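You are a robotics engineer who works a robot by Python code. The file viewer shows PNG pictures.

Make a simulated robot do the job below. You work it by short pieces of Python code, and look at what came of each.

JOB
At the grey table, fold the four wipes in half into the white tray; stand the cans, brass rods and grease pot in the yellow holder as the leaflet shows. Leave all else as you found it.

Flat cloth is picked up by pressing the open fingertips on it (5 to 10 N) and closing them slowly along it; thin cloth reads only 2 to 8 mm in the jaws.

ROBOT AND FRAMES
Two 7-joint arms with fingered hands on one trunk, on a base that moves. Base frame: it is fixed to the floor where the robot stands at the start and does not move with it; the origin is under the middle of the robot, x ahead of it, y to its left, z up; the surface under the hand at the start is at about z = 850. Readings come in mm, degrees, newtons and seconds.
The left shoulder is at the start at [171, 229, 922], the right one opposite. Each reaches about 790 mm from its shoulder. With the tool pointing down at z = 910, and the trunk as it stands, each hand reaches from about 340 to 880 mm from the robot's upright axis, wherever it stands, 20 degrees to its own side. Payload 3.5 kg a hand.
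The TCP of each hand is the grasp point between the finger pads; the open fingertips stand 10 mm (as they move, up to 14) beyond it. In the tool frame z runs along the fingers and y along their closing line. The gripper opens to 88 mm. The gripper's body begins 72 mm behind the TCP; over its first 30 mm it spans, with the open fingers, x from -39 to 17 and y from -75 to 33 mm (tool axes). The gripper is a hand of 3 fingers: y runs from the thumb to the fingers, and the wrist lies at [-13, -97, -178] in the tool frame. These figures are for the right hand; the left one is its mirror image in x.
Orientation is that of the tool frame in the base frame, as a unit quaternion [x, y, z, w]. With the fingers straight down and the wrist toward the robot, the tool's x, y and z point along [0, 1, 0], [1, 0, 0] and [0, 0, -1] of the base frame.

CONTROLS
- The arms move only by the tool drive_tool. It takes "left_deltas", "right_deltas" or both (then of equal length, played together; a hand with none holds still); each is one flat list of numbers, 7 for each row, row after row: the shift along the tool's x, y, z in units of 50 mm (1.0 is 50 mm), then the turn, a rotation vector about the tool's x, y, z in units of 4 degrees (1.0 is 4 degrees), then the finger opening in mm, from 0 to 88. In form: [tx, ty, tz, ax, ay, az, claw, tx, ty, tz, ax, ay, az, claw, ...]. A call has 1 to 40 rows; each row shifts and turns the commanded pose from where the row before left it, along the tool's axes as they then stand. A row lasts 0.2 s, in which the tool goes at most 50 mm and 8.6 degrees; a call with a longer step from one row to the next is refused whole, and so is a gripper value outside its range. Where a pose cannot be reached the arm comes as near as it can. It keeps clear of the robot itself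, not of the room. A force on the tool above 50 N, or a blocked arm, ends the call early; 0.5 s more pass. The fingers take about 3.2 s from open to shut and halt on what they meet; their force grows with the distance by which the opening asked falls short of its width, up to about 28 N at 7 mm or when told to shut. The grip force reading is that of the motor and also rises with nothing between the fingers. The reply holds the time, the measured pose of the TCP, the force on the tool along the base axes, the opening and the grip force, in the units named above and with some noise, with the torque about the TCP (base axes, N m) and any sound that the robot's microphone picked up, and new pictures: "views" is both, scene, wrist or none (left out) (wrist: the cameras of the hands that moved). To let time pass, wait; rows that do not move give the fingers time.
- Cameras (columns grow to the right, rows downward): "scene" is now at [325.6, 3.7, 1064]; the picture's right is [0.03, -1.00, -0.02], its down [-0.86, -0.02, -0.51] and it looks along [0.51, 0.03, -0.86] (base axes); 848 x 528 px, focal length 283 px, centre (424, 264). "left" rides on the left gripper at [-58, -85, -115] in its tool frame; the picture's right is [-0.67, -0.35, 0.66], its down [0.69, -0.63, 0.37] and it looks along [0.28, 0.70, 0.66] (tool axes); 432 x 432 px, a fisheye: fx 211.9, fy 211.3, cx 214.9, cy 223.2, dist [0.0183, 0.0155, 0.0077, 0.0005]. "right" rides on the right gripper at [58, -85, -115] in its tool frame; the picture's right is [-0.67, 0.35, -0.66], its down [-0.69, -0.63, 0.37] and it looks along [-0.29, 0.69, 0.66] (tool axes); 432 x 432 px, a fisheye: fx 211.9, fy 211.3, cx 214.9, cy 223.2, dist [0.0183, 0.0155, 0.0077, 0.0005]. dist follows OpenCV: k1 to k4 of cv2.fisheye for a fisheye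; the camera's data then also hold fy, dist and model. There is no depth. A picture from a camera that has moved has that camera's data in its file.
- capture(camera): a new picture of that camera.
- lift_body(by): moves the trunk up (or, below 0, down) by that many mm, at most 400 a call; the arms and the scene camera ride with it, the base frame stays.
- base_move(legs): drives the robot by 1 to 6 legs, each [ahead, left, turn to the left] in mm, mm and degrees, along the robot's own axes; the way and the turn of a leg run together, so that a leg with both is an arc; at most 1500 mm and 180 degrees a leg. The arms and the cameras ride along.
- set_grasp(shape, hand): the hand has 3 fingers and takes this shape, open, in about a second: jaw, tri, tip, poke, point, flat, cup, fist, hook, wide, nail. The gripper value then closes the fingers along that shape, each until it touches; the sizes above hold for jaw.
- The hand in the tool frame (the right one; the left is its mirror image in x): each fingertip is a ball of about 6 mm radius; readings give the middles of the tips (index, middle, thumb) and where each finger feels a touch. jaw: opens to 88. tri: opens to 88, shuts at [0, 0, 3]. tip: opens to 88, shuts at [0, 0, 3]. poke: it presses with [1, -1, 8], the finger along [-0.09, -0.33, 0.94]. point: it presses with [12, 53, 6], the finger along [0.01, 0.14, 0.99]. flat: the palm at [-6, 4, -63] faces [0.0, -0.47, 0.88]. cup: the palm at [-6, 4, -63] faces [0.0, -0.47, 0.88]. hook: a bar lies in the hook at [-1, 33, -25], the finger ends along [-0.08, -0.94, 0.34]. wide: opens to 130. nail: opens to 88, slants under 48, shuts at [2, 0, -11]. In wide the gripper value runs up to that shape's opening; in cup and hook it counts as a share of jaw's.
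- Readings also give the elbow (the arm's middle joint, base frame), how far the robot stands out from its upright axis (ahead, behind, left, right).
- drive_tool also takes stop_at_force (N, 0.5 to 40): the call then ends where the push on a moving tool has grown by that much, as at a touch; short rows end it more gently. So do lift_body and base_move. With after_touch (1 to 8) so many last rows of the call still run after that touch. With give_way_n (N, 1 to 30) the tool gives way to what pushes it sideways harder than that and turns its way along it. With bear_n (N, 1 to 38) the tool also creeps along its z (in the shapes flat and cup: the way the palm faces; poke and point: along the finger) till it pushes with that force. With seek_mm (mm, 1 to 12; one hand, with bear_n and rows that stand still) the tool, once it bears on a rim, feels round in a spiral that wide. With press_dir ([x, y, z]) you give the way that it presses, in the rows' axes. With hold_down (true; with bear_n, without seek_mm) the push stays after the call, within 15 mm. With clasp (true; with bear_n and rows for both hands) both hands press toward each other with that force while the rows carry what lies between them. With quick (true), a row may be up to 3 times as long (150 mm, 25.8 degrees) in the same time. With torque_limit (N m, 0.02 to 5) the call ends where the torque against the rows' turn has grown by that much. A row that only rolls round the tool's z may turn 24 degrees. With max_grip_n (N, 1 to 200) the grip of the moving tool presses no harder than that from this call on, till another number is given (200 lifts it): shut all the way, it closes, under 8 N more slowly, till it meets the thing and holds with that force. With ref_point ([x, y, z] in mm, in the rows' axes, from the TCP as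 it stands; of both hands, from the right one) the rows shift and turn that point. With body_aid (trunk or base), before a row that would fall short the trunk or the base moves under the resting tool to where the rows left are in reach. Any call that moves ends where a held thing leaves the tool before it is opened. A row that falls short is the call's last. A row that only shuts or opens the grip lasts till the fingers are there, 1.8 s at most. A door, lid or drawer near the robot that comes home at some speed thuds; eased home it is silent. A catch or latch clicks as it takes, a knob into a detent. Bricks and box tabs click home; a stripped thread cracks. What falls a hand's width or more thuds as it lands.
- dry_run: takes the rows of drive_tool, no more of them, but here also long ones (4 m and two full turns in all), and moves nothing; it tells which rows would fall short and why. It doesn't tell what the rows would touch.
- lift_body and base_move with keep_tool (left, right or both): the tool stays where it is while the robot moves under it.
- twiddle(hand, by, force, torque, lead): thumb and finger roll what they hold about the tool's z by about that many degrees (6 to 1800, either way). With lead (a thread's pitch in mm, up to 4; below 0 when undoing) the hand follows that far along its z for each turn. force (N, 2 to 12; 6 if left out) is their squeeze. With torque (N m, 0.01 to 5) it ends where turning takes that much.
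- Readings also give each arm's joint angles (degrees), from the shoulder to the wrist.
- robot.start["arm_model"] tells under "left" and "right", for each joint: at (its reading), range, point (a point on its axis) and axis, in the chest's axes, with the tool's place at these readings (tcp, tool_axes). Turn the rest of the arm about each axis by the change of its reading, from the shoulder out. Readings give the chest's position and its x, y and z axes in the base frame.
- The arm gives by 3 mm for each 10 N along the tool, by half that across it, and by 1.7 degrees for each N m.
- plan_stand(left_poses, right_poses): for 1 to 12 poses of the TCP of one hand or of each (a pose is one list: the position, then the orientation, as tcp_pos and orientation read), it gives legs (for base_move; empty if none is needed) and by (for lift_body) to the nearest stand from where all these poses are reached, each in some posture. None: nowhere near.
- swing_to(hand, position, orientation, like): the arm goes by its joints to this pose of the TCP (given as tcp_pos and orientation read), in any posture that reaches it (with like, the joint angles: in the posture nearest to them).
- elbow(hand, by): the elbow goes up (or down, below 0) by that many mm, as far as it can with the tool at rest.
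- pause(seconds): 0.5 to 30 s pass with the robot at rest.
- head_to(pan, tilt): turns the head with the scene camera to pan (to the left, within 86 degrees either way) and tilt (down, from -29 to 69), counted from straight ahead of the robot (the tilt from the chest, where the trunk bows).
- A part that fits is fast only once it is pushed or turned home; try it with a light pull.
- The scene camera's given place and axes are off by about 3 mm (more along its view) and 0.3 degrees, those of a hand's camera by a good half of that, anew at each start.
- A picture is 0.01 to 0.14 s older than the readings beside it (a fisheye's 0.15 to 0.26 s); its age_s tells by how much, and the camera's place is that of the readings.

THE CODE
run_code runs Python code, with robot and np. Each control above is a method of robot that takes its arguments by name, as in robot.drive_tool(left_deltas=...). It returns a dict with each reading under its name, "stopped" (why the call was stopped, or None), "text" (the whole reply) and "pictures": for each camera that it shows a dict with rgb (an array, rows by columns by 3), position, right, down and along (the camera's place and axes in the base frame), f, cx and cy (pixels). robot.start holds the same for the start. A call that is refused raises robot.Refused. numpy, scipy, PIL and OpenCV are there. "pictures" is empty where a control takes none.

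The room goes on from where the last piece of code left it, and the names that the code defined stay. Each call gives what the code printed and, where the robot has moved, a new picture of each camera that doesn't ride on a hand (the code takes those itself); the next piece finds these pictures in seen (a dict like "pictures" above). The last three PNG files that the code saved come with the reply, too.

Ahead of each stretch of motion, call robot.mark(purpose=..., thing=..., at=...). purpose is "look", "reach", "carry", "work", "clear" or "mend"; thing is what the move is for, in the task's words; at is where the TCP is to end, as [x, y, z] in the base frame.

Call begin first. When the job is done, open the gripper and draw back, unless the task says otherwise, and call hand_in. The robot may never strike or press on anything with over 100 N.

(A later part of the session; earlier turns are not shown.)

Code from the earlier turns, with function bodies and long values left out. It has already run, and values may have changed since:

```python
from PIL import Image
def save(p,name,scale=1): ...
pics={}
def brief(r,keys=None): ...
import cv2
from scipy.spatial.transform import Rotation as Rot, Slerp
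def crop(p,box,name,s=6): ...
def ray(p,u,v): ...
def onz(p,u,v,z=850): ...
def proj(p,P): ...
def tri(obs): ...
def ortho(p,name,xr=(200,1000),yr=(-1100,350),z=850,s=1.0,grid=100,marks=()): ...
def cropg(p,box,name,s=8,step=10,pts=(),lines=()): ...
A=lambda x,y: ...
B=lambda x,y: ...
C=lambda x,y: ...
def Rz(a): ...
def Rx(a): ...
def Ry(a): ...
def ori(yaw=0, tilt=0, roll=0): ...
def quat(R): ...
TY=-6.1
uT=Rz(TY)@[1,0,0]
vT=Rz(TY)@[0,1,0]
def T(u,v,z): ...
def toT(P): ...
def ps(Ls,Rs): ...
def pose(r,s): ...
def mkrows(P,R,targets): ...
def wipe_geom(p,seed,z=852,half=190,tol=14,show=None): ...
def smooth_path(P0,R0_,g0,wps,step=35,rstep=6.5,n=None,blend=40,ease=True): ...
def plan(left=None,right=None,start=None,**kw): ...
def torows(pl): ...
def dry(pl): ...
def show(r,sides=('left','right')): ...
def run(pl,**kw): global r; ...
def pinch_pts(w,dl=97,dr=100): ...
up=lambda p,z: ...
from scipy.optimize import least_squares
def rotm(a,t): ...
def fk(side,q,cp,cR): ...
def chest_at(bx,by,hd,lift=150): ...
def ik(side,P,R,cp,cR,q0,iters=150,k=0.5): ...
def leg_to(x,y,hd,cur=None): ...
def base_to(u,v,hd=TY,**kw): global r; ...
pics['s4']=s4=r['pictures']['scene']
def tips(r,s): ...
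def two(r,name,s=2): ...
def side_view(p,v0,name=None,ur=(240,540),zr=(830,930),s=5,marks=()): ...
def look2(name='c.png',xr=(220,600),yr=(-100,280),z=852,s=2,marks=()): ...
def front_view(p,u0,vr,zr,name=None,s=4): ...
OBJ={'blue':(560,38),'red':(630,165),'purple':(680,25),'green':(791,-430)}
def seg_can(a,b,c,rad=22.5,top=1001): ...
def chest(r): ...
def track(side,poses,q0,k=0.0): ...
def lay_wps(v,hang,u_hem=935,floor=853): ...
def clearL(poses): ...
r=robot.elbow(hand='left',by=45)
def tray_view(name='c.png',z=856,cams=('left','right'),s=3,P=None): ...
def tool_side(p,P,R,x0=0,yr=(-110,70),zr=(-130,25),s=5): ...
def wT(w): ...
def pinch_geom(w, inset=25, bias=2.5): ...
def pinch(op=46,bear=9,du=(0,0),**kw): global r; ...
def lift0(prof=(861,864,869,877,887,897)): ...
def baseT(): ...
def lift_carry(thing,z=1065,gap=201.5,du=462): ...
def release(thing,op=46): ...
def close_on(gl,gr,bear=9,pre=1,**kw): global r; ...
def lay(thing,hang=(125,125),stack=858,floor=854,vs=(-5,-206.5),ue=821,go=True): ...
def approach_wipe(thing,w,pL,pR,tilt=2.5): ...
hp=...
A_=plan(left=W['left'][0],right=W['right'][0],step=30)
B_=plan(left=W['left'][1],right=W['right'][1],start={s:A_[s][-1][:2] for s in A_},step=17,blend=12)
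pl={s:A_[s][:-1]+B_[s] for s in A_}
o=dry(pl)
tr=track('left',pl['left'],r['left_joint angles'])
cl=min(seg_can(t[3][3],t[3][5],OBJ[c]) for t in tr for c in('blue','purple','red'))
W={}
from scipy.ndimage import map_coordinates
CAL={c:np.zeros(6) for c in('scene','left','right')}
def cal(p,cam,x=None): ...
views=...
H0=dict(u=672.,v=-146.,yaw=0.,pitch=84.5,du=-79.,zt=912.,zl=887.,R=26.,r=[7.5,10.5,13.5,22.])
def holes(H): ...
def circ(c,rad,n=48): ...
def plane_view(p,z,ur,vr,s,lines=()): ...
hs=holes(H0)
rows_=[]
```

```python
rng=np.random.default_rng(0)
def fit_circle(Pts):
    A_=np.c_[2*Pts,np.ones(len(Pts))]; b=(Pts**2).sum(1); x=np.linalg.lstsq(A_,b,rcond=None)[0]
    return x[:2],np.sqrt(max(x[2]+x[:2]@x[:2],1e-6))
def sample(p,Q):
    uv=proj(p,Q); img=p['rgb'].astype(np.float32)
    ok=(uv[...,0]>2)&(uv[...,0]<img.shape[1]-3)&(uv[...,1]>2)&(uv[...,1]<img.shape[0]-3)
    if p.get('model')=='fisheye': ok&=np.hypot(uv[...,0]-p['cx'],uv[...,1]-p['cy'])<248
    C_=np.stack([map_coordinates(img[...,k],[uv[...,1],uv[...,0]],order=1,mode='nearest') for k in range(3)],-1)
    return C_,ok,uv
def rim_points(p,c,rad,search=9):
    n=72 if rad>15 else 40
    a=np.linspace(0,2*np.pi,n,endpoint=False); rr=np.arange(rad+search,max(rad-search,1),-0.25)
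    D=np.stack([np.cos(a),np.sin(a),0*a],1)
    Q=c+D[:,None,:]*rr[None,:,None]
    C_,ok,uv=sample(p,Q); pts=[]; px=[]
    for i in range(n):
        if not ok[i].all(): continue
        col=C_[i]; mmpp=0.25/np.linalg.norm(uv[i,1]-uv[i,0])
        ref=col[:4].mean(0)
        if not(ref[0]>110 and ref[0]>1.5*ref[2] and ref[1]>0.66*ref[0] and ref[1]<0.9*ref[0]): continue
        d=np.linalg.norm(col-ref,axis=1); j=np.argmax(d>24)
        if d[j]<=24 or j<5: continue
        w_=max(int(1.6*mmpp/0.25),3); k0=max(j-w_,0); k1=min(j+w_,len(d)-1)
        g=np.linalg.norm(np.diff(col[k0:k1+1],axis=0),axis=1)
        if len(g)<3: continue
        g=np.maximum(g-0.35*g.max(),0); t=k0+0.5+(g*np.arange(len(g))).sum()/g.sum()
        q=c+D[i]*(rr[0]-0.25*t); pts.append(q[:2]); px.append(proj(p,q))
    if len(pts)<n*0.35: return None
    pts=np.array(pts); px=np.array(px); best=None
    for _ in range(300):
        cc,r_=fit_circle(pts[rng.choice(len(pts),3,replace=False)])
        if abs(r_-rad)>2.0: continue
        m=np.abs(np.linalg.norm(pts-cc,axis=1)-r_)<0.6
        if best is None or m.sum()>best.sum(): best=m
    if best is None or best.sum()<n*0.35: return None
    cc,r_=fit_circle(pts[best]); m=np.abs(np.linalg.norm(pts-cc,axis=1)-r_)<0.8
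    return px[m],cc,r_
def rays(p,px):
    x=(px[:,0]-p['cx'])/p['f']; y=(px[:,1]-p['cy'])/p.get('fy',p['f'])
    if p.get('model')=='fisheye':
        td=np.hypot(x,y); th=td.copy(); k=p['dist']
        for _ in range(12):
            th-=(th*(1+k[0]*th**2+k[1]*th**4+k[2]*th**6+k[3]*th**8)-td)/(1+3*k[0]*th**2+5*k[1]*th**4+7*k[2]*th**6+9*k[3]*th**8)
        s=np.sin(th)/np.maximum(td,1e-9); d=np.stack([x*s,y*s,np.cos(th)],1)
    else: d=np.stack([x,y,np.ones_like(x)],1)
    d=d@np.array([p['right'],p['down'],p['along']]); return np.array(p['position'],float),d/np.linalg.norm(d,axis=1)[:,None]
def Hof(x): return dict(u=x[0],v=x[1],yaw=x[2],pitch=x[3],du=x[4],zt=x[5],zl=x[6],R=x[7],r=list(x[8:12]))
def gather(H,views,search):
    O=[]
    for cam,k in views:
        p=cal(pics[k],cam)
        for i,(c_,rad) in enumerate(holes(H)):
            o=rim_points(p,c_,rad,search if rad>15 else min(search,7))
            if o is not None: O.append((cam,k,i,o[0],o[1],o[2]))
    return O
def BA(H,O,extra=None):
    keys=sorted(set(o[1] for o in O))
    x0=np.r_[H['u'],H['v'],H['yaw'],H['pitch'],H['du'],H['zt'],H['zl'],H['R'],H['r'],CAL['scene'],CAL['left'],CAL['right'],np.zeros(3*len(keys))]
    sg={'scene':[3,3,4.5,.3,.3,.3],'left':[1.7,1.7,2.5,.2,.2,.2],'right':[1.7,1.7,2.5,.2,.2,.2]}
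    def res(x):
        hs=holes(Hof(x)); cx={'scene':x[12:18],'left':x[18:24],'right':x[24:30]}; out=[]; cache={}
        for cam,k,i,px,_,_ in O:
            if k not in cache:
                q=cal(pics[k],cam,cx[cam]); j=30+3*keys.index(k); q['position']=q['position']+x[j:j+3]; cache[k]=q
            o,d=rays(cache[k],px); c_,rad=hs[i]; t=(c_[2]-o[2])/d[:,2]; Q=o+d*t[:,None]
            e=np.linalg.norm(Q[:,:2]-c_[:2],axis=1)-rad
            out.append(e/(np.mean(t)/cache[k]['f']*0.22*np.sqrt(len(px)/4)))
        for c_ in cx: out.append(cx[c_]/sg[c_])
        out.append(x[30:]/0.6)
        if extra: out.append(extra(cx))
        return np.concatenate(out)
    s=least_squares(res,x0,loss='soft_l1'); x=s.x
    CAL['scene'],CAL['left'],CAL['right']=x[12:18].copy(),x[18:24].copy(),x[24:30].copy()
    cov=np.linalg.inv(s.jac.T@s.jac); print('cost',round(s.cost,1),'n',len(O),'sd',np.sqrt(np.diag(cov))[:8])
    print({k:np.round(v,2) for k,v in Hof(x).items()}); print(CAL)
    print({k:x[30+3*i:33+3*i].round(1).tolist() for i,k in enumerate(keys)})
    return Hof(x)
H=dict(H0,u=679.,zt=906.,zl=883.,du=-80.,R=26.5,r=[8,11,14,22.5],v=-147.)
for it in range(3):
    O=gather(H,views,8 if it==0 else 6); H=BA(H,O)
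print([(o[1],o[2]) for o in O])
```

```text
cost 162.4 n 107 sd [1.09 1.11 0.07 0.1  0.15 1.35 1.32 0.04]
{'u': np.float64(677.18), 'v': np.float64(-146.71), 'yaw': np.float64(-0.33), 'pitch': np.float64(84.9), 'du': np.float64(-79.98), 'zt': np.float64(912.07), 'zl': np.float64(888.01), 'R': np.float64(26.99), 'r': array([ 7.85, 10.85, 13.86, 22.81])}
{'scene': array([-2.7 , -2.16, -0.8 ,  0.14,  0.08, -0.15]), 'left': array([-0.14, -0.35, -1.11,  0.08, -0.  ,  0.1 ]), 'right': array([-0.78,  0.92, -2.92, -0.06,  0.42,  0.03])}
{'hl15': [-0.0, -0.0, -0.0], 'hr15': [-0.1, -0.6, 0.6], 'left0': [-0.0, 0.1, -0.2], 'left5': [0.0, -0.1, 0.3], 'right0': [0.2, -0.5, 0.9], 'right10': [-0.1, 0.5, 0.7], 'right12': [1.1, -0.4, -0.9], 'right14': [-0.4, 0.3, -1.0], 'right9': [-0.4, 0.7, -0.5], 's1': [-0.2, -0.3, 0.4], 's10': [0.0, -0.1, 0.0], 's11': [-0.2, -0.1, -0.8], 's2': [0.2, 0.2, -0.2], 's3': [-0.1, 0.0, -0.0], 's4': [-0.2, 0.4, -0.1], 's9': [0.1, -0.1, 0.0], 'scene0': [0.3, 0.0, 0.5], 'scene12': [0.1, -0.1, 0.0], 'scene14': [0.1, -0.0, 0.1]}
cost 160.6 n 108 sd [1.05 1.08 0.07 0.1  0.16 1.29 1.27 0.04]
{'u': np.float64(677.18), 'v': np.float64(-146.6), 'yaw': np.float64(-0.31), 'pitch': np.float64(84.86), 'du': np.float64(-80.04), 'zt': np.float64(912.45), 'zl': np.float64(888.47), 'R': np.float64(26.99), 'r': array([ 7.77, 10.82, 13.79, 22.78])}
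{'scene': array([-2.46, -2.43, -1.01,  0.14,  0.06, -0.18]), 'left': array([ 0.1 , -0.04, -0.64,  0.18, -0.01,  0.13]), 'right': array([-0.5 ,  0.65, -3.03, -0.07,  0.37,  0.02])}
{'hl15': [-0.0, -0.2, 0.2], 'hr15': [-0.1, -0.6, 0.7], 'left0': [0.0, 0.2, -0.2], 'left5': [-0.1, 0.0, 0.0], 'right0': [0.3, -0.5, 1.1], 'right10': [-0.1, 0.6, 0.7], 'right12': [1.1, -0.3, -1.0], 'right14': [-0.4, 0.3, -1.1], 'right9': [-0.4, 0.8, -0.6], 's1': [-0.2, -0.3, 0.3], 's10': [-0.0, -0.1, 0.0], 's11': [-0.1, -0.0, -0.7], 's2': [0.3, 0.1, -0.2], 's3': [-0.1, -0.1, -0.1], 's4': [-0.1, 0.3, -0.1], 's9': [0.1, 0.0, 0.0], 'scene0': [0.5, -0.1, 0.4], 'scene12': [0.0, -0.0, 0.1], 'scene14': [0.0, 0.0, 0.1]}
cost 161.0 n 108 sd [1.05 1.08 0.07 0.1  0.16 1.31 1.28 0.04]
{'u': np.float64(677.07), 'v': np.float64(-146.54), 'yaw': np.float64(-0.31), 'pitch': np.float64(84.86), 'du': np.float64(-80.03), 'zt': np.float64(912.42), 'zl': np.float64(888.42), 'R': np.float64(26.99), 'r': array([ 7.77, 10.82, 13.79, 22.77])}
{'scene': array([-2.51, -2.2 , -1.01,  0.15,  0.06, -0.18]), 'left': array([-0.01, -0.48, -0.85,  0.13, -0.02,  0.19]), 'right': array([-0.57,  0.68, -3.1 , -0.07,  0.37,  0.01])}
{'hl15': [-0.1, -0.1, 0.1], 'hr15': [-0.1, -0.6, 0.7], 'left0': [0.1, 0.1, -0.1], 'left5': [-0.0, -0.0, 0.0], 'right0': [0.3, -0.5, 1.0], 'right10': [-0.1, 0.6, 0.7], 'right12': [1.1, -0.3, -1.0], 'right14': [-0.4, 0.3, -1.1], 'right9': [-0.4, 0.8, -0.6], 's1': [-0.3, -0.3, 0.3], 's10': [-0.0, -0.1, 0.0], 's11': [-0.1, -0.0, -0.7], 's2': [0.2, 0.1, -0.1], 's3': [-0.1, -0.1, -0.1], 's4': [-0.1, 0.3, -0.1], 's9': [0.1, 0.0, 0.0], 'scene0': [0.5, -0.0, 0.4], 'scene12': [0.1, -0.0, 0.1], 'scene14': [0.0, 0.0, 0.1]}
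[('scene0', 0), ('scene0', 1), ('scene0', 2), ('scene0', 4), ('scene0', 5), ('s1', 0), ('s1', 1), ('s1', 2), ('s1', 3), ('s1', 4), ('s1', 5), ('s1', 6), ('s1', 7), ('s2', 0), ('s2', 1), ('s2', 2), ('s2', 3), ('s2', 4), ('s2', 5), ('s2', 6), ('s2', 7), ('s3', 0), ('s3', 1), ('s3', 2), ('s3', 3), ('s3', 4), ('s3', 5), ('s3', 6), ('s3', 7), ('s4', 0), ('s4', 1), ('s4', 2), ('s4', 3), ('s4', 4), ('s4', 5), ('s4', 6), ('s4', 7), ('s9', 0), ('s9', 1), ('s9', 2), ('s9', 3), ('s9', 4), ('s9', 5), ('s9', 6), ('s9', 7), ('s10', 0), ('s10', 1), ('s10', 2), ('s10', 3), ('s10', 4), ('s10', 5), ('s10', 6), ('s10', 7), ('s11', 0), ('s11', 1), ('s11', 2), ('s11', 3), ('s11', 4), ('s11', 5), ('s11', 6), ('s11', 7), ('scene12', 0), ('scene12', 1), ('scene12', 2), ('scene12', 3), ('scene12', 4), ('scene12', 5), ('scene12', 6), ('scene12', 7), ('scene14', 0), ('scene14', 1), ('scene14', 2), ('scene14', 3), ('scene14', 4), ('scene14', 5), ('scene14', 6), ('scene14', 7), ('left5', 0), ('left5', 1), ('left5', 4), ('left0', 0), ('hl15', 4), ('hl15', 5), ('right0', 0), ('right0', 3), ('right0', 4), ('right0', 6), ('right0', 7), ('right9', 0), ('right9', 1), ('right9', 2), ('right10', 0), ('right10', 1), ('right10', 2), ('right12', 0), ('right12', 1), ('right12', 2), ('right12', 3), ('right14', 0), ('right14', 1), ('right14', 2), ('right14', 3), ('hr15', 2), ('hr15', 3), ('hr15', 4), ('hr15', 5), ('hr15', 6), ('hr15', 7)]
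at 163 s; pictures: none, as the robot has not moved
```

```python
def sil(p,c,rad,z0,z1,ns=14,nt=9):
    """silhouette points of an upright cylinder and outward 3D directions"""
    o=np.array(p['position']); d=np.r_[c[:2]-o[:2],0]; L=np.linalg.norm(d); d/=L; nrm=np.array([-d[1],d[0],0])
    sb=min(rad/L,0.95); cb=np.sqrt(1-sb*sb); Pn=[]
    for sg in(1,-1):
        e=sg*nrm*cb-d*sb
        for z in np.linspace(z0+8,z1-6,ns): Pn.append((np.r_[c[:2],z]+e*rad,e))
    for a in np.linspace(-1.0,1.0,nt):
        e=d*np.cos(a)+nrm*np.sin(a); Pn.append((np.r_[c[:2],z1]+e*(rad-0.8),e))
    return np.array([x[0] for x in Pn]),np.array([x[1] for x in Pn])
def sil_px(p,c,rad,z0,z1,ns=14,nt=9):
    Q,E=sil(p,c,rad,z0,z1,ns,nt); uv=proj(p,Q)
    tan=np.where(np.arange(len(Q))[:,None]<2*ns,np.array([0,0,1.]),np.cross([0,0,1.],E))
    t=proj(p,Q+tan*0.5)-uv; t/=np.linalg.norm(t,axis=1)[:,None]; n=np.stack([t[:,1],-t[:,0]],1)
    n*=np.sign(((proj(p,Q+E*0.5)-uv)*n).sum(1))[:,None]
    return uv,n
def edge_search(p,uv,n,w=3.0,thr=7):
    img=p['rgb'].astype(np.float32); ts=np.arange(-w,w+0.01,0.25); X=uv[:,None,:]+n[:,None,:]*ts[None,:,None]
    C_=np.stack([map_coordinates(img[...,k],[X[...,1],X[...,0]],order=1,mode='nearest') for k in range(3)],-1)
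    g=np.linalg.norm(C_[:,4:]-C_[:,:-4],axis=2); tm=ts[2:-2]; j=g.argmax(1); out=np.zeros(len(uv))
    for i in range(len(uv)):
        k=np.abs(tm-tm[j[i]])<=1.0; w_=np.maximum(g[i,k]-0.5*g[i,j[i]],1e-6); out[i]=(w_*tm[k]).sum()/w_.sum()
    ok=(g.max(1)>thr)&(j>0)&(j<len(tm)-1)&(uv[:,0]>4)&(uv[:,0]<img.shape[1]-5)&(uv[:,1]>4)&(uv[:,1]<img.shape[0]-5)
    if p.get('model')=='fisheye': ok&=np.hypot(uv[:,0]-p['cx'],uv[:,1]-p['cy'])<245
    return uv+n*out[:,None],ok
def fit_cyl(x0,vs,z0=850,fix=(),ws=(4,2.5,2)):
    x=np.array(x0,float); Pv=[cal(pics[k],cam) if isinstance(k,str) else cal(k,cam) for cam,k in vs]
    for w_ in ws:
        M=[]
        for p in Pv:
            uv,n=sil_px(p,T(x[0],x[1],0),x[2],z0,x[3]); m,ok=edge_search(p,uv,n,w_); M.append((m,n,ok))
        def res(y):
            out=[]
            for p,(m,n,ok) in zip(Pv,M):
                uv,_=sil_px(p,T(y[0],y[1],0),y[2],z0,y[3]); out.append((((uv-m)*n).sum(1))[ok]/0.35)
            out.append([(y[i]-x0[i])*100 for i in fix]); return np.concatenate(out)
        s=least_squares(res,x,loss='cauchy'); x=s.x
    return x,np.mean(np.abs(s.fun)<1.5),len(s.fun)
def cyl_lines(x,z0=850): 
    c=T(x[0],x[1],0); return [circ(up(c,x[3]),x[2]),circ(up(c,z0),x[2])]
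Sv=lambda *ks:[('scene',k) for k in ks]
Lv=lambda *ks:[('left',k) for k in ks]
Rv=lambda *ks:[('right',k) for k in ks]
for nm,(a,b) in dict(rodM=((230,117),(360,66)),rodL=((269,85),(385,40.5)),pot=((304,133),(414,84)),rodS=((124,342),(328.5,219))).items():
    X,e=tri([(cal(pics['scene14'],'scene'),*a),(cal(s4,'scene'),*b)]); print(nm,toT(X),e)
INIT={'blue':(556,96,24,1000),'red':(612,230,24,1000),'purple':(677,96,24,1000),'green':(836,-345,24,1000),'rodS':(386,251,6,930),'rodM':(808,256,9,945),'rodL':(888,198,12,960),'pot':(790,128,20,925)}
VS={'blue':Sv('scene0','s1','s2','s3','s4','scene14','s9')+Lv('left0','left5','left6','hl15')+Rv('right0','right5','right6'),
'red':Sv('scene0','s1','s2','s3','s4','scene14','s9')+Lv('left0','left5','left6','hl15')+Rv('right0','right5','right6'),
'purple':Sv('s1','s2','scene14','s9','s11')+Lv('left0','left14')+Rv('right0'),
'green':Sv('s1','s2','s3','s4','scene14','s11','s13')+Lv('hl15')+Rv('right14','right9'),
'rodS':Sv('scene0','s1','s2','s3','s4','scene14','s9')+Lv('left6','left7'),
'rodM':Sv('s1','s2','s3','scene14','s9','s11')+Lv('left0','left14','left9','left12')+Rv('right0','right5'),
'rodL':Sv('s1','s2','s3','s4','scene14','s11')+Lv('left0','left14','left9','left12')+Rv('right0','hr15'),
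'pot':Sv('s11','s13')+Lv('left0','left14','left9','left12','left10')+Rv('hr15')}
CY={}
for k in INIT:
    CY[k],f_,n_=fit_cyl(INIT[k],VS[k]); print(k,CY[k],round(f_,2),n_)
L=[l for k in CY for l in cyl_lines(CY[k])]
cropg(cal(pics['scene14'],'scene'),(100,60,600,370),'a.png',3,20,lines=L)
a=cropg(cal(pics['left14'],'left'),(110,270,310,432),None,4,20,lines=[l for k in('pot','rodM','rodL','purple') for l in cyl_lines(CY[k])])
b=cropg(cal(pics['left0'],'left'),(220,70,420,232),None,4,20,lines=L)
Image.fromarray(np.hstack([a,b])).save('b.png')
```

```text
rodM [797.37 250.25 950.4 ] [array([0.1, 0.1]), array([-0. , -0.1])]
rodL [893.59 200.79 958.24] [array([-0.4, -0.7]), array([0.2, 0.6])]
pot [816.3  132.67 903.6 ] [array([0.1, 0.2]), array([-0.1, -0.2])]
rodS [385.68 253.83 927.27] [array([-0.8, -0.8]), array([0.5, 0.7])]
blue [ 552.41   95.75   25.71 1000.48] 0.64 441
red [ 603.9   227.86   25.05 1002.86] 0.63 446
purple [ 668.59   96.38   25.01 1002.72] 0.64 240
green [ 834.16 -343.42   24.44 1004.2 ] 0.72 303
rodS [383.84 252.16   6.56 931.92] 0.76 292
rodM [805.43 255.12   9.53 948.22] 0.82 403
rodL [886.66 198.57  12.51 963.56] 0.8 397
pot [787.82 124.42  22.32 918.13] 0.77 277
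at 163 s; pictures: a.png, b.png
```

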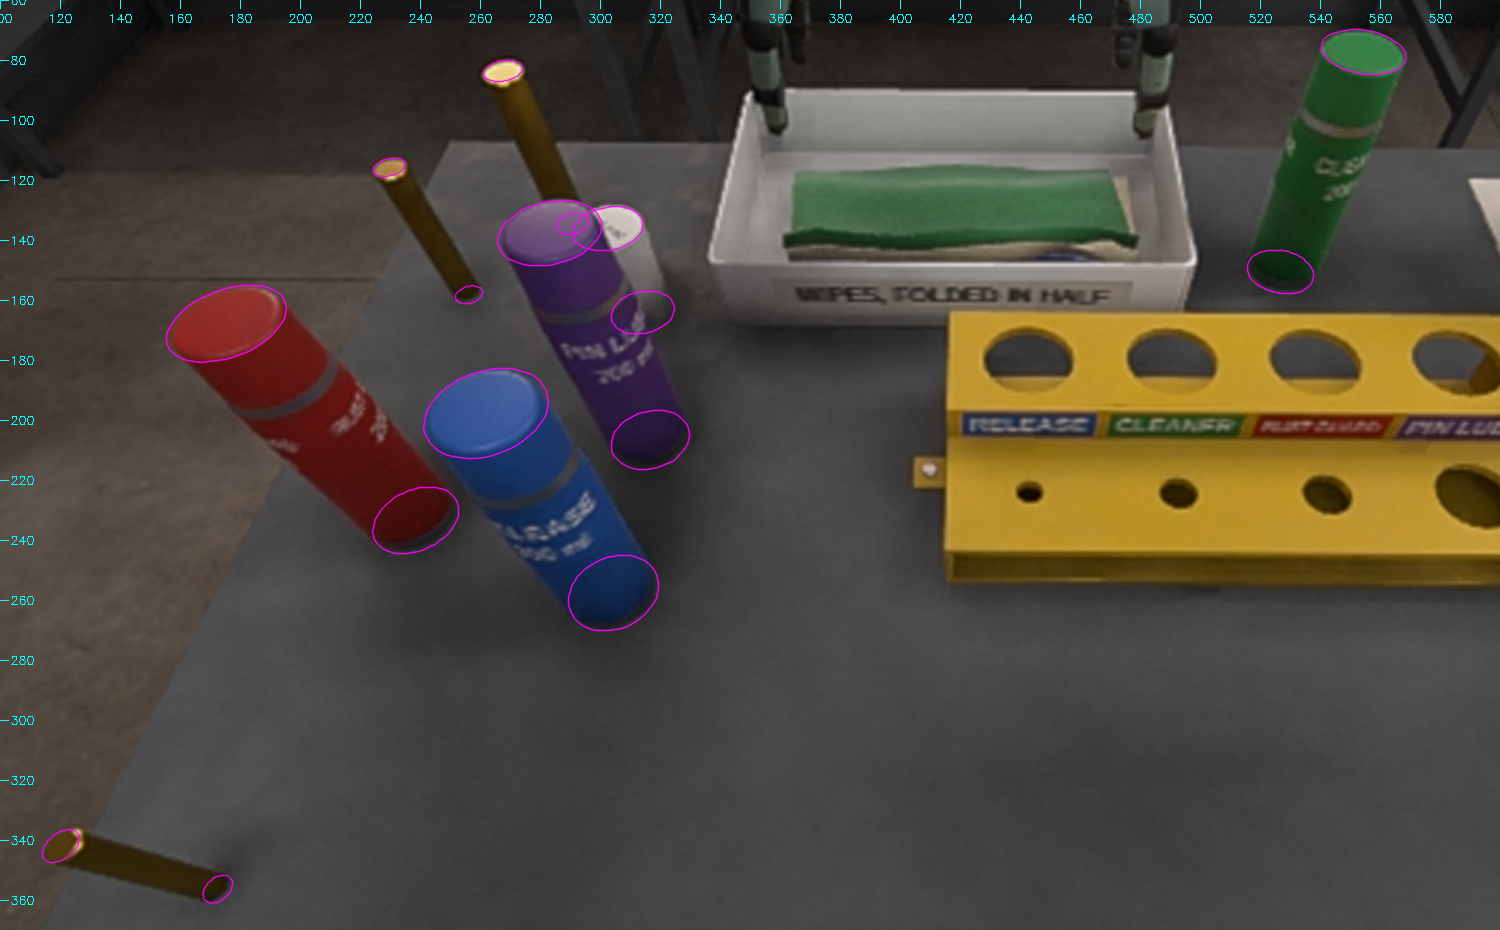

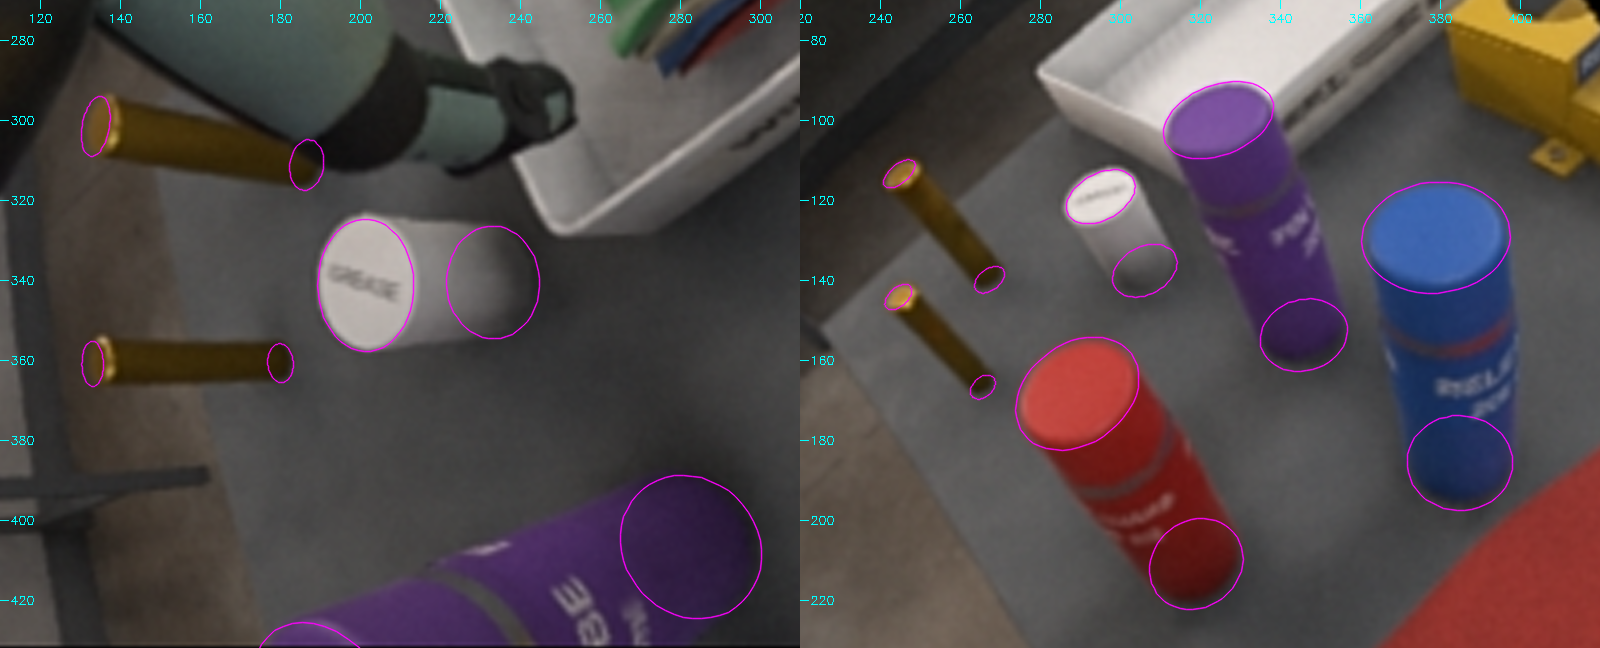

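```python
HOLE=[toT(h[0])[:2] for h in holes(H)]; print(np.round(HOLE,1))
def gp(side,uv,z,yaw):
    R=ori(TY+yaw); return T(uv[0],uv[1],z)-R[:,0]*(1 if side=='left' else -1),R
def wp(side,uv,z,yaw,g): 
    P,R=gp(side,uv,z,yaw); return (P,R,g)
OBJ={k:T(CY[k][0],CY[k][1],0)[:2] for k in('blue','red','purple','green')}
bl,gr=CY['blue'][:2],CY['green'][:2]
pl=plan(left=[wp('left',(690,30),1040,-15,70),wp('left',bl,1045,-30,74),wp('left',bl,978,-30,74)],right=[wp('right',(805,-260),1040,0,70),wp('right',gr,1045,0,74),wp('right',gr,978,0,74)],step=28,blend=25)
o=dry(pl)
# look ahead: the rest of the cans
P_,R_=pose(r,'right')
tg=[wp('right',gr,1050,0,50),wp('right',HOLE[1],1050,0,50),wp('right',HOLE[1],980,0,50),wp('right',HOLE[1],1040,0,50),wp('right',(660,-60),1040,30,50),wp('right',CY['purple'][:2],1040,45,50),wp('right',CY['purple'][:2],978,45,50),wp('right',CY['purple'][:2],1050,45,50),wp('right',(590,-100),1050,25,50),wp('right',(590,-380),1050,0,50),wp('right',HOLE[3],1050,0,50),wp('right',HOLE[3],980,0,50)]
print(robot.dry_run(right_deltas=mkrows(P_,R_,tg))['text'].split('\n')[0])
if 'every row' in o['text']:
    robot.mark(purpose="reach",thing="blue can (RELEASE) and green can (CLEANER)",at=pl['left'][-1][0].tolist())
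    run(pl,views='both'); show(r)
    def check(side,key,x=None,box=(110,150,330,370),z0=850,extra=(),others=()):
        p=r['pictures'][side] if side in r['pictures'] else robot.capture(camera=side)['pictures'][side]
        x=CY[key] if x is None else x
        return cropg(cal(p,side),box,None,4,20,lines=cyl_lines(x,z0)+list(extra),pts=tips(r,side))
    Image.fromarray(np.hstack([check('left','blue',box=(120,170,320,390)),check('right','green',box=(110,170,310,390))])).save('a.png')
```

```text
[[ 677.1 -146.5]
 [ 676.6 -231.4]
 [ 676.2 -316.3]
 [ 675.7 -401.1]
 [ 597.  -146.1]
 [ 596.6 -231. ]
 [ 596.1 -315.8]
 [ 595.7 -400.7]]
DRY 14 rows: every row is in reach
right hand would fall short: row 6, 7, 8, 9 (row 6: the arm would meet the other arm; short by 94.0 mm and 10.0 degrees; another posture of the arm reaches the last pose; with body_aid the robot looks for a place from which the rows are in reach)
t 166.5 stopped None base [100.6, -125.7, -6.2] chest [140.3, -130.3, 1089.9] travel [-171.0, 284.0]
  left [557.6  34.6 977. ] T [550.77  93.66 977.  ] z-axis [ 0. -0. -1.] F [-0.5, 1.5, 2.2] open 73.9 grip 0.0 elbow [345.0, 350.0, 1210.0] q [121.0, 97.3, -101.7, 138.0, 95.6, -55.1, 57.4]
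  right [ 792.8 -429.9  977.9] T [ 833.99 -343.22  977.9 ] z-axis [ 0.  0. -1.] F [1.5, 0.2, -0.9] open 74.2 grip 0.1 elbow [420.0, -529.0, 1174.0] q [108.6, 55.7, -92.4, 66.3, -111.5, 63.3, -157.4]
   left joints allow a turn about the tool's z of : [80.0, -110.0]
   right joints allow a turn about the tool's z of : [70.0, -10.0]
at 167 s; pictures: scene, a.png
```

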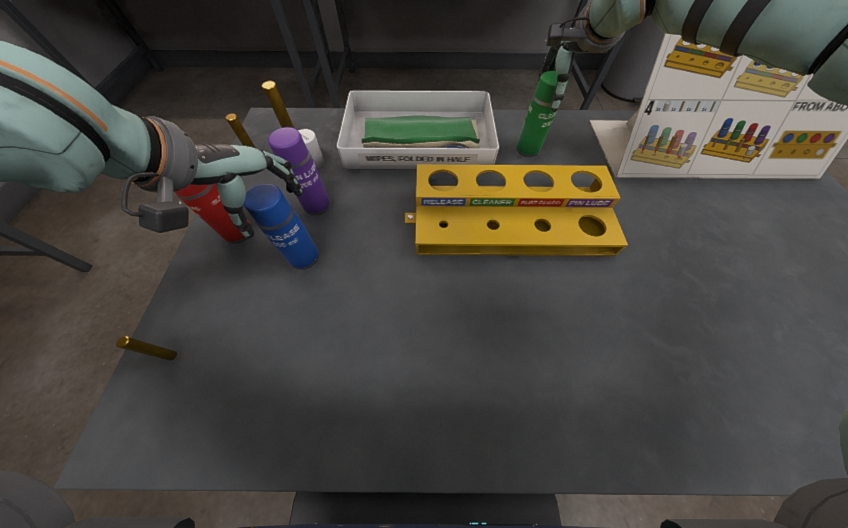

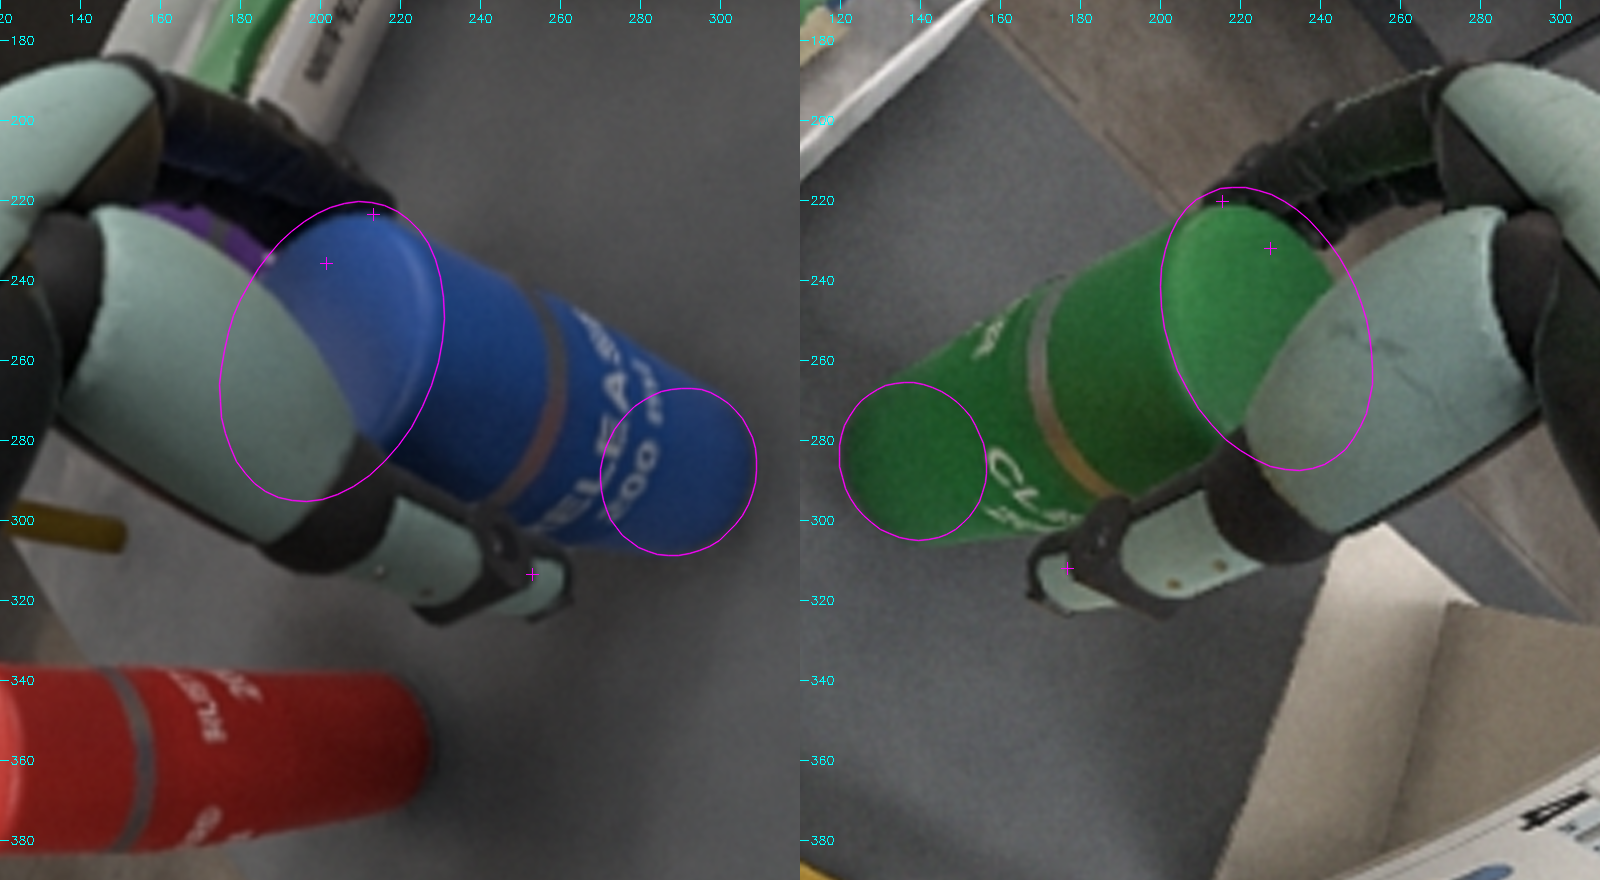

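```python
robot.mark(purpose="reach",thing="blue can (RELEASE) and green can (CLEANER)",at=gp('left',bl,978,-30)[0].tolist())
run({'left':[wp('left',bl,978,-30,66),wp('left',bl,978,-30,0),wp('left',bl,978,-30,0)],'right':[wp('right',gr,978,0,66),wp('right',gr,978,0,0),wp('right',gr,978,0,0)]},max_grip_n=20,views='both')
show(r); print(r['left_fingertips'],r['right_fingertips'])
Image.fromarray(np.hstack([check('left','blue',box=(120,170,320,390)),check('right','green',box=(110,170,310,390))])).save('a.png')
GR={s:pose(r,s) for s in('left','right')}; GP={s:r['pictures'][s] for s in('left','right')}
```

```text
t 169.4 stopped None base [100.6, -125.7, -6.2] chest [140.5, -130.2, 1089.9] travel [-171.0, 284.0]
  left [559.   36.3 978.6] T [551.98  95.5  978.6 ] z-axis [-0.  0. -1.] F [-0.7, 1.1, 1.8] open 38.6 grip 20.0 elbow [345.1, 350.0, 1211.0] q [121.2, 97.2, -101.6, 137.6, 96.4, -55.8, 56.8]
  right [ 792.9 -428.9  978.7] T [ 833.99 -342.21  978.7 ] z-axis [-0.01  0.   -1.  ] F [1.2, -1.2, -1.3] open 38.9 grip 13.8 elbow [421.0, -527.0, 1175.0] q [108.8, 55.2, -92.5, 65.6, -110.9, 64.1, -158.3]
   left_mean force : [-0.72, 1.0, 1.73]
   left_touch : [[-3.7, 22.7, 3.9], [8.6, 22.1, 3.7], [-0.2, -24.5, 2.6]]
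   right_mean force : [1.13, -1.24, -1.27]
   right_touch : [[4.8, 23.1, 4.3], [-7.9, 23.2, 4.4], [-0.2, -24.4, 2.9]]
   left joints allow a turn about the tool's z of : [80.0, -110.0]
   right joints allow a turn about the tool's z of : [70.0, -10.0]
[[-5.1, 26.1, 3.6], [9.2, 25.9, 3.6], [0.2, -28.1, 3.9]] [[6.0, 26.1, 4.1], [-9.2, 26.6, 3.0], [0.6, -29.6, 3.0]]
at 169 s; pictures: scene, a.png
```

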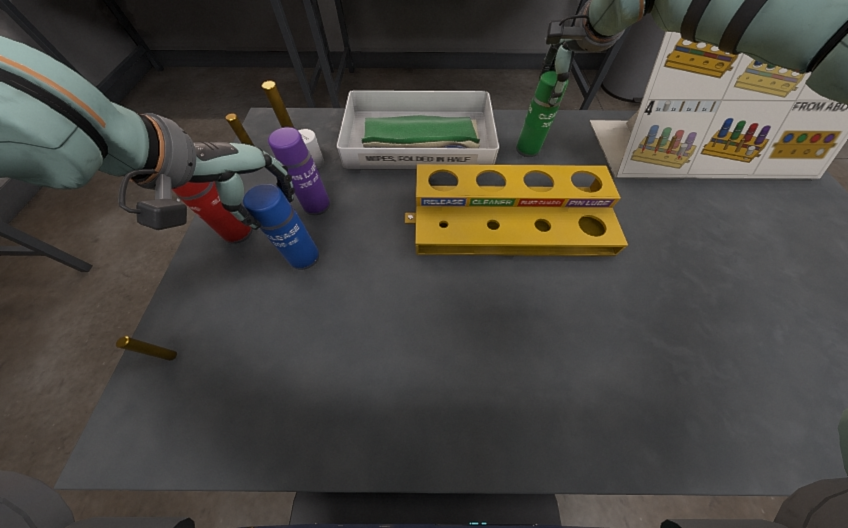

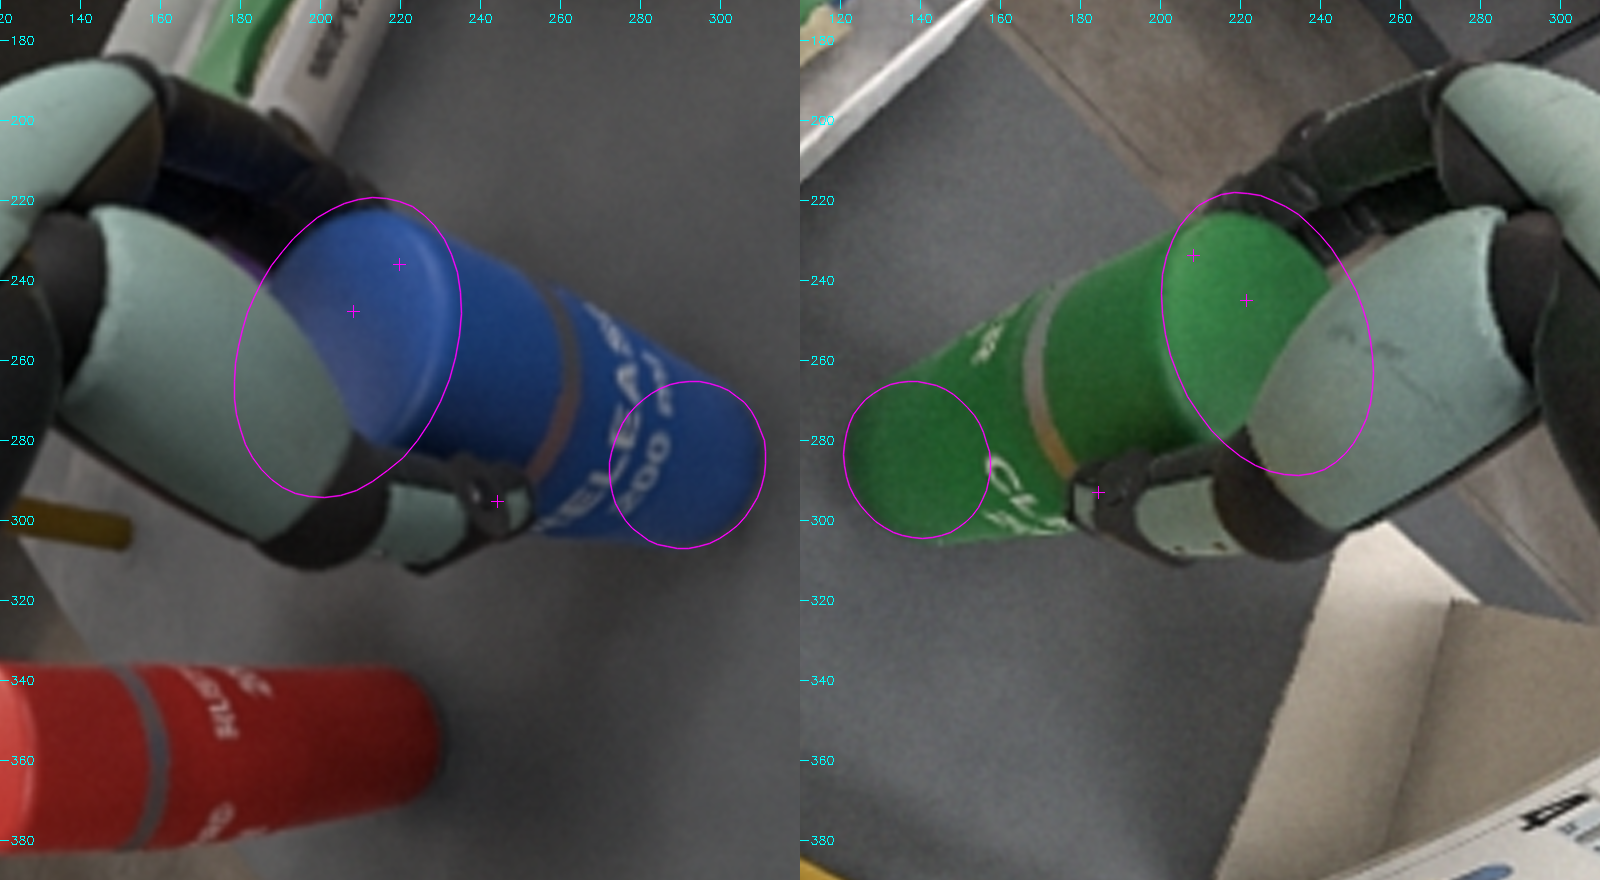

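```python
robot.mark(purpose="carry",thing="blue can (RELEASE)",at=gp('left',HOLE[0],982,-30)[0].tolist())
pl=plan(left=[wp('left',bl,1062,-30,0),wp('left',HOLE[0],1066,-30,0),wp('left',HOLE[0],1047,-30,0)],right=[wp('right',gr,1062,0,0),wp('right',(720,-345),1064,0,0)],step=26,blend=22)
o=dry(pl)
run(pl,views='both'); show(r); print(r['left_touch'],r['right_touch'])
def tilt_sil(p,b,t,rad,f0,f1,ns=14):
    ax=(t-b); L=np.linalg.norm(ax); ax=ax/L; o=np.array(p['position']); d=(b-o); d=d-ax*(d@ax); D=np.linalg.norm(d); d/=D; nrm=np.cross(ax,d)
    sb=min(rad/D,.95); cb=np.sqrt(1-sb*sb); Q=[];E=[]
    for sg in(1,-1):
        e=sg*nrm*cb-d*sb
        for h in np.linspace(f0,f1,ns): Q.append(b+ax*h+e*rad); E.append(e)
    Q=np.array(Q);E=np.array(E); uv=proj(p,Q); tt=proj(p,Q+ax*.5)-uv; tt/=np.linalg.norm(tt,axis=1)[:,None]; n=np.stack([tt[:,1],-tt[:,0]],1)
    n*=np.sign(((proj(p,Q+E*.5)-uv)*n).sum(1))[:,None]
    return uv,n
def fit_held(Pv,b0,t0,rad,f0,f1,ws=(4,2.5,2),sd_top=1.5):
    x=np.zeros(5); bt=lambda y:(b0+y[0]*uT+y[1]*vT,t0+y[2]*uT+y[3]*vT,rad+y[4])
    for w_ in ws:
        M=[]
        for p in Pv:
            uv,n=tilt_sil(p,*bt(x),f0,f1); m,ok=edge_search(p,uv,n,w_); M.append((m,n,ok))
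        def res(y):
            out=[(((tilt_sil(p,*bt(y),f0,f1)[0]-m)*n).sum(1))[ok]/0.35 for p,(m,n,ok) in zip(Pv,M)]
            return np.concatenate(out+[y[2:4]/sd_top*2.5,[y[4]/0.3*2.5],y[:2]/5])
        s=least_squares(res,x,loss='cauchy'); x=s.x
    return bt(x),np.mean(np.abs(s.fun)<1.5),len(s.fun)
def allpics():
    return {c:cal(r['pictures'][c] if c in r['pictures'] else robot.capture(camera=c)['pictures'][c],c) for c in('scene','left','right')}
ZT,ZL=H['zt'],H['zl']
def aim(side,i,rad,below,body,cams=None,name='a.png',s=6,half=45):
    """below: foot under the TCP; body: length of plain body; returns foot, top and offset to the hole in (u,v)"""
    P,R=pose(r,side); t0=P+R[:,0]*(1 if side=='left' else -1); b0=t0+np.array([0,0,-below])
    PP=allpics(); cams=cams or ['scene',side]; hc,hr=holes(H)[i]
    (b,t,rd),f_,n_=fit_held([PP[c] for c in cams],b0,t0,rad,5,body)
    print('foot',toT(b),'top',toT(t),'r',round(rd,2),'inliers',round(f_,2),n_,'| hole',toT(hc),'| hole - foot',(toT(hc)-toT(b))[:2])
    for c in cams:
        (b1,t1,_),f1,_=fit_held([PP[c]],b,t,rd,5,body,ws=(2,)); o_=rim_points(PP[c],hc,hr,4)
        print('  ',c,'foot',toT(b1)[:2],round(f1,2),'rim seen at',None if o_ is None else (toT(np.r_[o_[1],0])[:2],round(o_[2],1),len(o_[0])))
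    ims=[]
    for c in ['scene','left','right']:
        u,v=proj(PP[c],(hc+b)/2); hf=half if c!='scene' else int(half*0.75); ss=s if c!='scene' else int(s/0.75)
        u=int(np.clip(u,-500,1500)); v=int(np.clip(v,-500,1500))
        im=cropg(PP[c],(u-hf,v-hf,u+hf,v+hf),None,ss,0,lines=[circ(hc,hr),circ(b,rad)])
        ims.append(cv2.resize(im,(2*half*s,2*half*s)))
    Image.fromarray(np.hstack(ims)).save(name)
    return b,t,(toT(hc)-toT(b))[:2]
b,t,d=aim('left',0,25,128.6,95)
```

```text
DRY 17 rows: every row is in reach
t 173.7 stopped None base [100.6, -125.7, -6.2] chest [141.1, -131.8, 1089.6] travel [-171.0, 284.0]
  left [ 657.5 -219.1 1047.6] T [ 677.06 -147.99 1047.6 ] z-axis [ 0. -0. -1.] F [-0.7, 1.0, -1.0] open 38.4 grip 19.6 elbow [482.0, 119.0, 1260.0] q [129.3, 44.1, -95.4, 91.8, 109.8, -62.5, 67.0]
  right [ 679.4 -418.7 1062.3] T [ 720.05 -344.13 1062.3 ] z-axis [ 0.  0. -1.] F [1.7, -1.2, -3.0] open 38.2 grip 19.8 elbow [341.0, -585.0, 1233.0] q [121.8, 74.5, -93.3, 98.1, -116.1, 76.8, -148.5]
   left_touch : [[-5.0, 22.5, 3.2], [7.9, 22.3, 3.0], [0.5, -26.5, 2.2]]
   right_touch : [[4.3, 23.1, 2.7], [-7.4, 22.4, 4.2], [-0.6, -25.4, 2.1]]
   left joints allow a turn about the tool's z of : [100.0, -80.0]
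   right joints allow a turn about the tool's z of : [130.0, -20.0]
[[-5.0, 22.5, 3.2], [7.9, 22.3, 3.0], [0.5, -26.5, 2.2]] [[4.3, 23.1, 2.7], [-7.4, 22.4, 4.2], [-0.6, -25.4, 2.1]]
foot [ 675.89 -149.58  919.  ] top [ 677.63 -147.22 1047.6 ] r 25.58 inliers 0.87 54 | hole [ 677.07 -146.54  912.42] | hole - foot [1.19 3.04]
   scene foot [ 677.26 -149.5 ] 0.82 rim seen at (array([ 677.21, -146.3 ]), np.float64(26.9), 30)
   left foot [ 675.2  -149.84] 0.93 rim seen at (array([ 676.85, -146.45]), np.float64(27.3), 33)
at 174 s; pictures: scene, a.png
```

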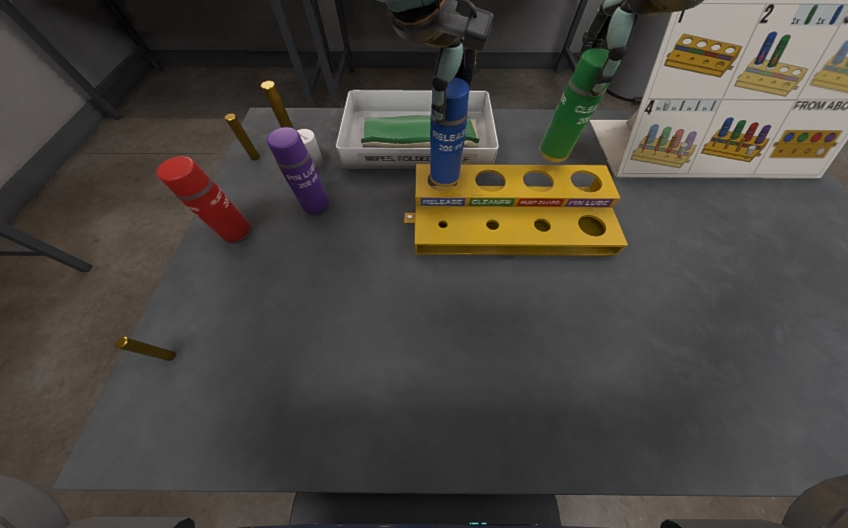

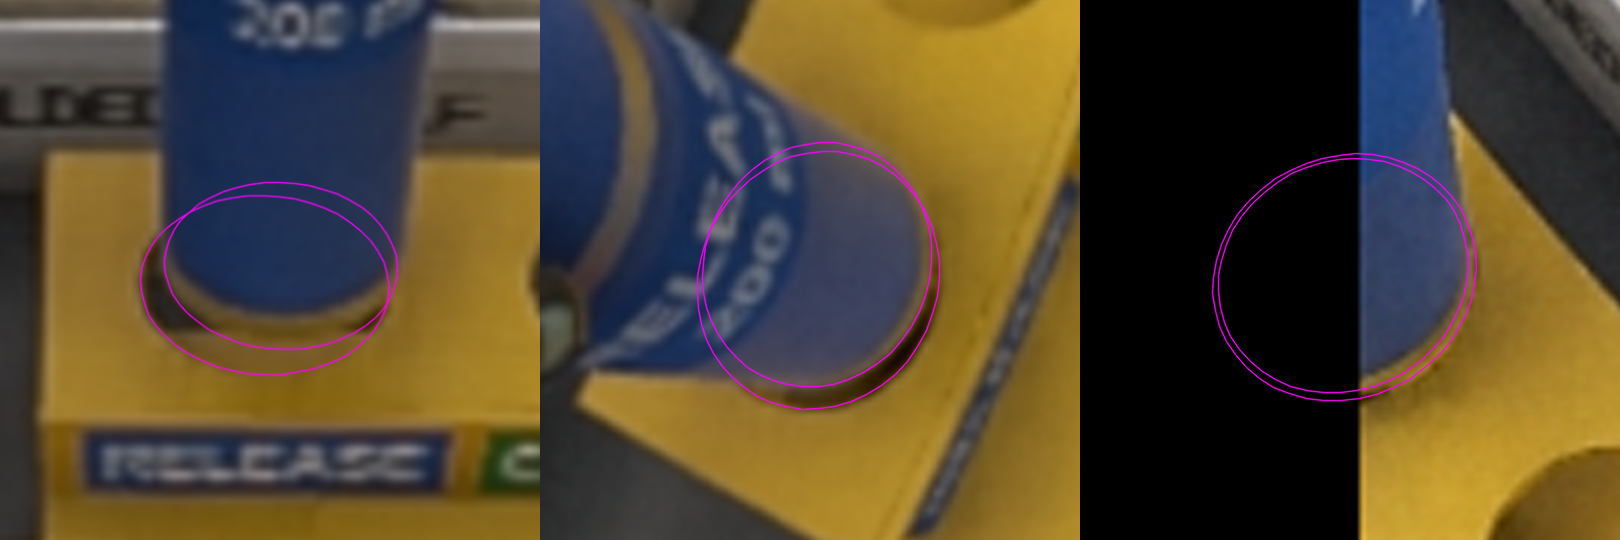

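```python
def insert(side,d,z_end,force=7,step=8):
    P,R=pose(r,side); P1=P+d[0]*uT+d[1]*vT
    n=int(np.ceil((P[2]-1-z_end)/step)); zs=np.linspace(P[2]-1,z_end,n+1)
    run({side:[(up(P1,z),R,0) for z in zs]},stop_at_force=force,views='both'); show(r,[side])
insert('left',d,978)
```

```text
t 177.4 stopped stopped in row 10 (left hand): the force on the tool changed by as much as was asked; the commanded pose now lies on the row's line, as far along as the tool got base [100.6, -125.7, -6.2] chest [141.1, -131.8, 1088.4] travel [-171.0, 284.0]
  left [ 658.3 -216.4  984.5] T [ 677.57 -145.22  984.5 ] z-axis [-0. -0. -1.] F [0.6, -0.1, 0.6] open 38.4 grip 20.5 elbow [495.0, 117.0, 1236.0] q [125.0, 42.9, -99.3, 95.6, 99.1, -56.1, 72.3]
   left_touch : [[-5.1, 23.2, 3.1], [8.1, 22.4, 2.5], [-1.7, -26.5, 2.9]]
   right_touch : [[4.3, 22.2, 3.3], [-9.0, 23.2, 4.3], [-0.1, -25.0, 2.9]]
   left joints allow a turn about the tool's z of : [110.0, -80.0]
   stopped in row 10 (left hand) : the force on the tool changed by as much as was asked; the commanded pose now lies on the row's line, as far along as the tool got
at 177 s; pictures: scene
```

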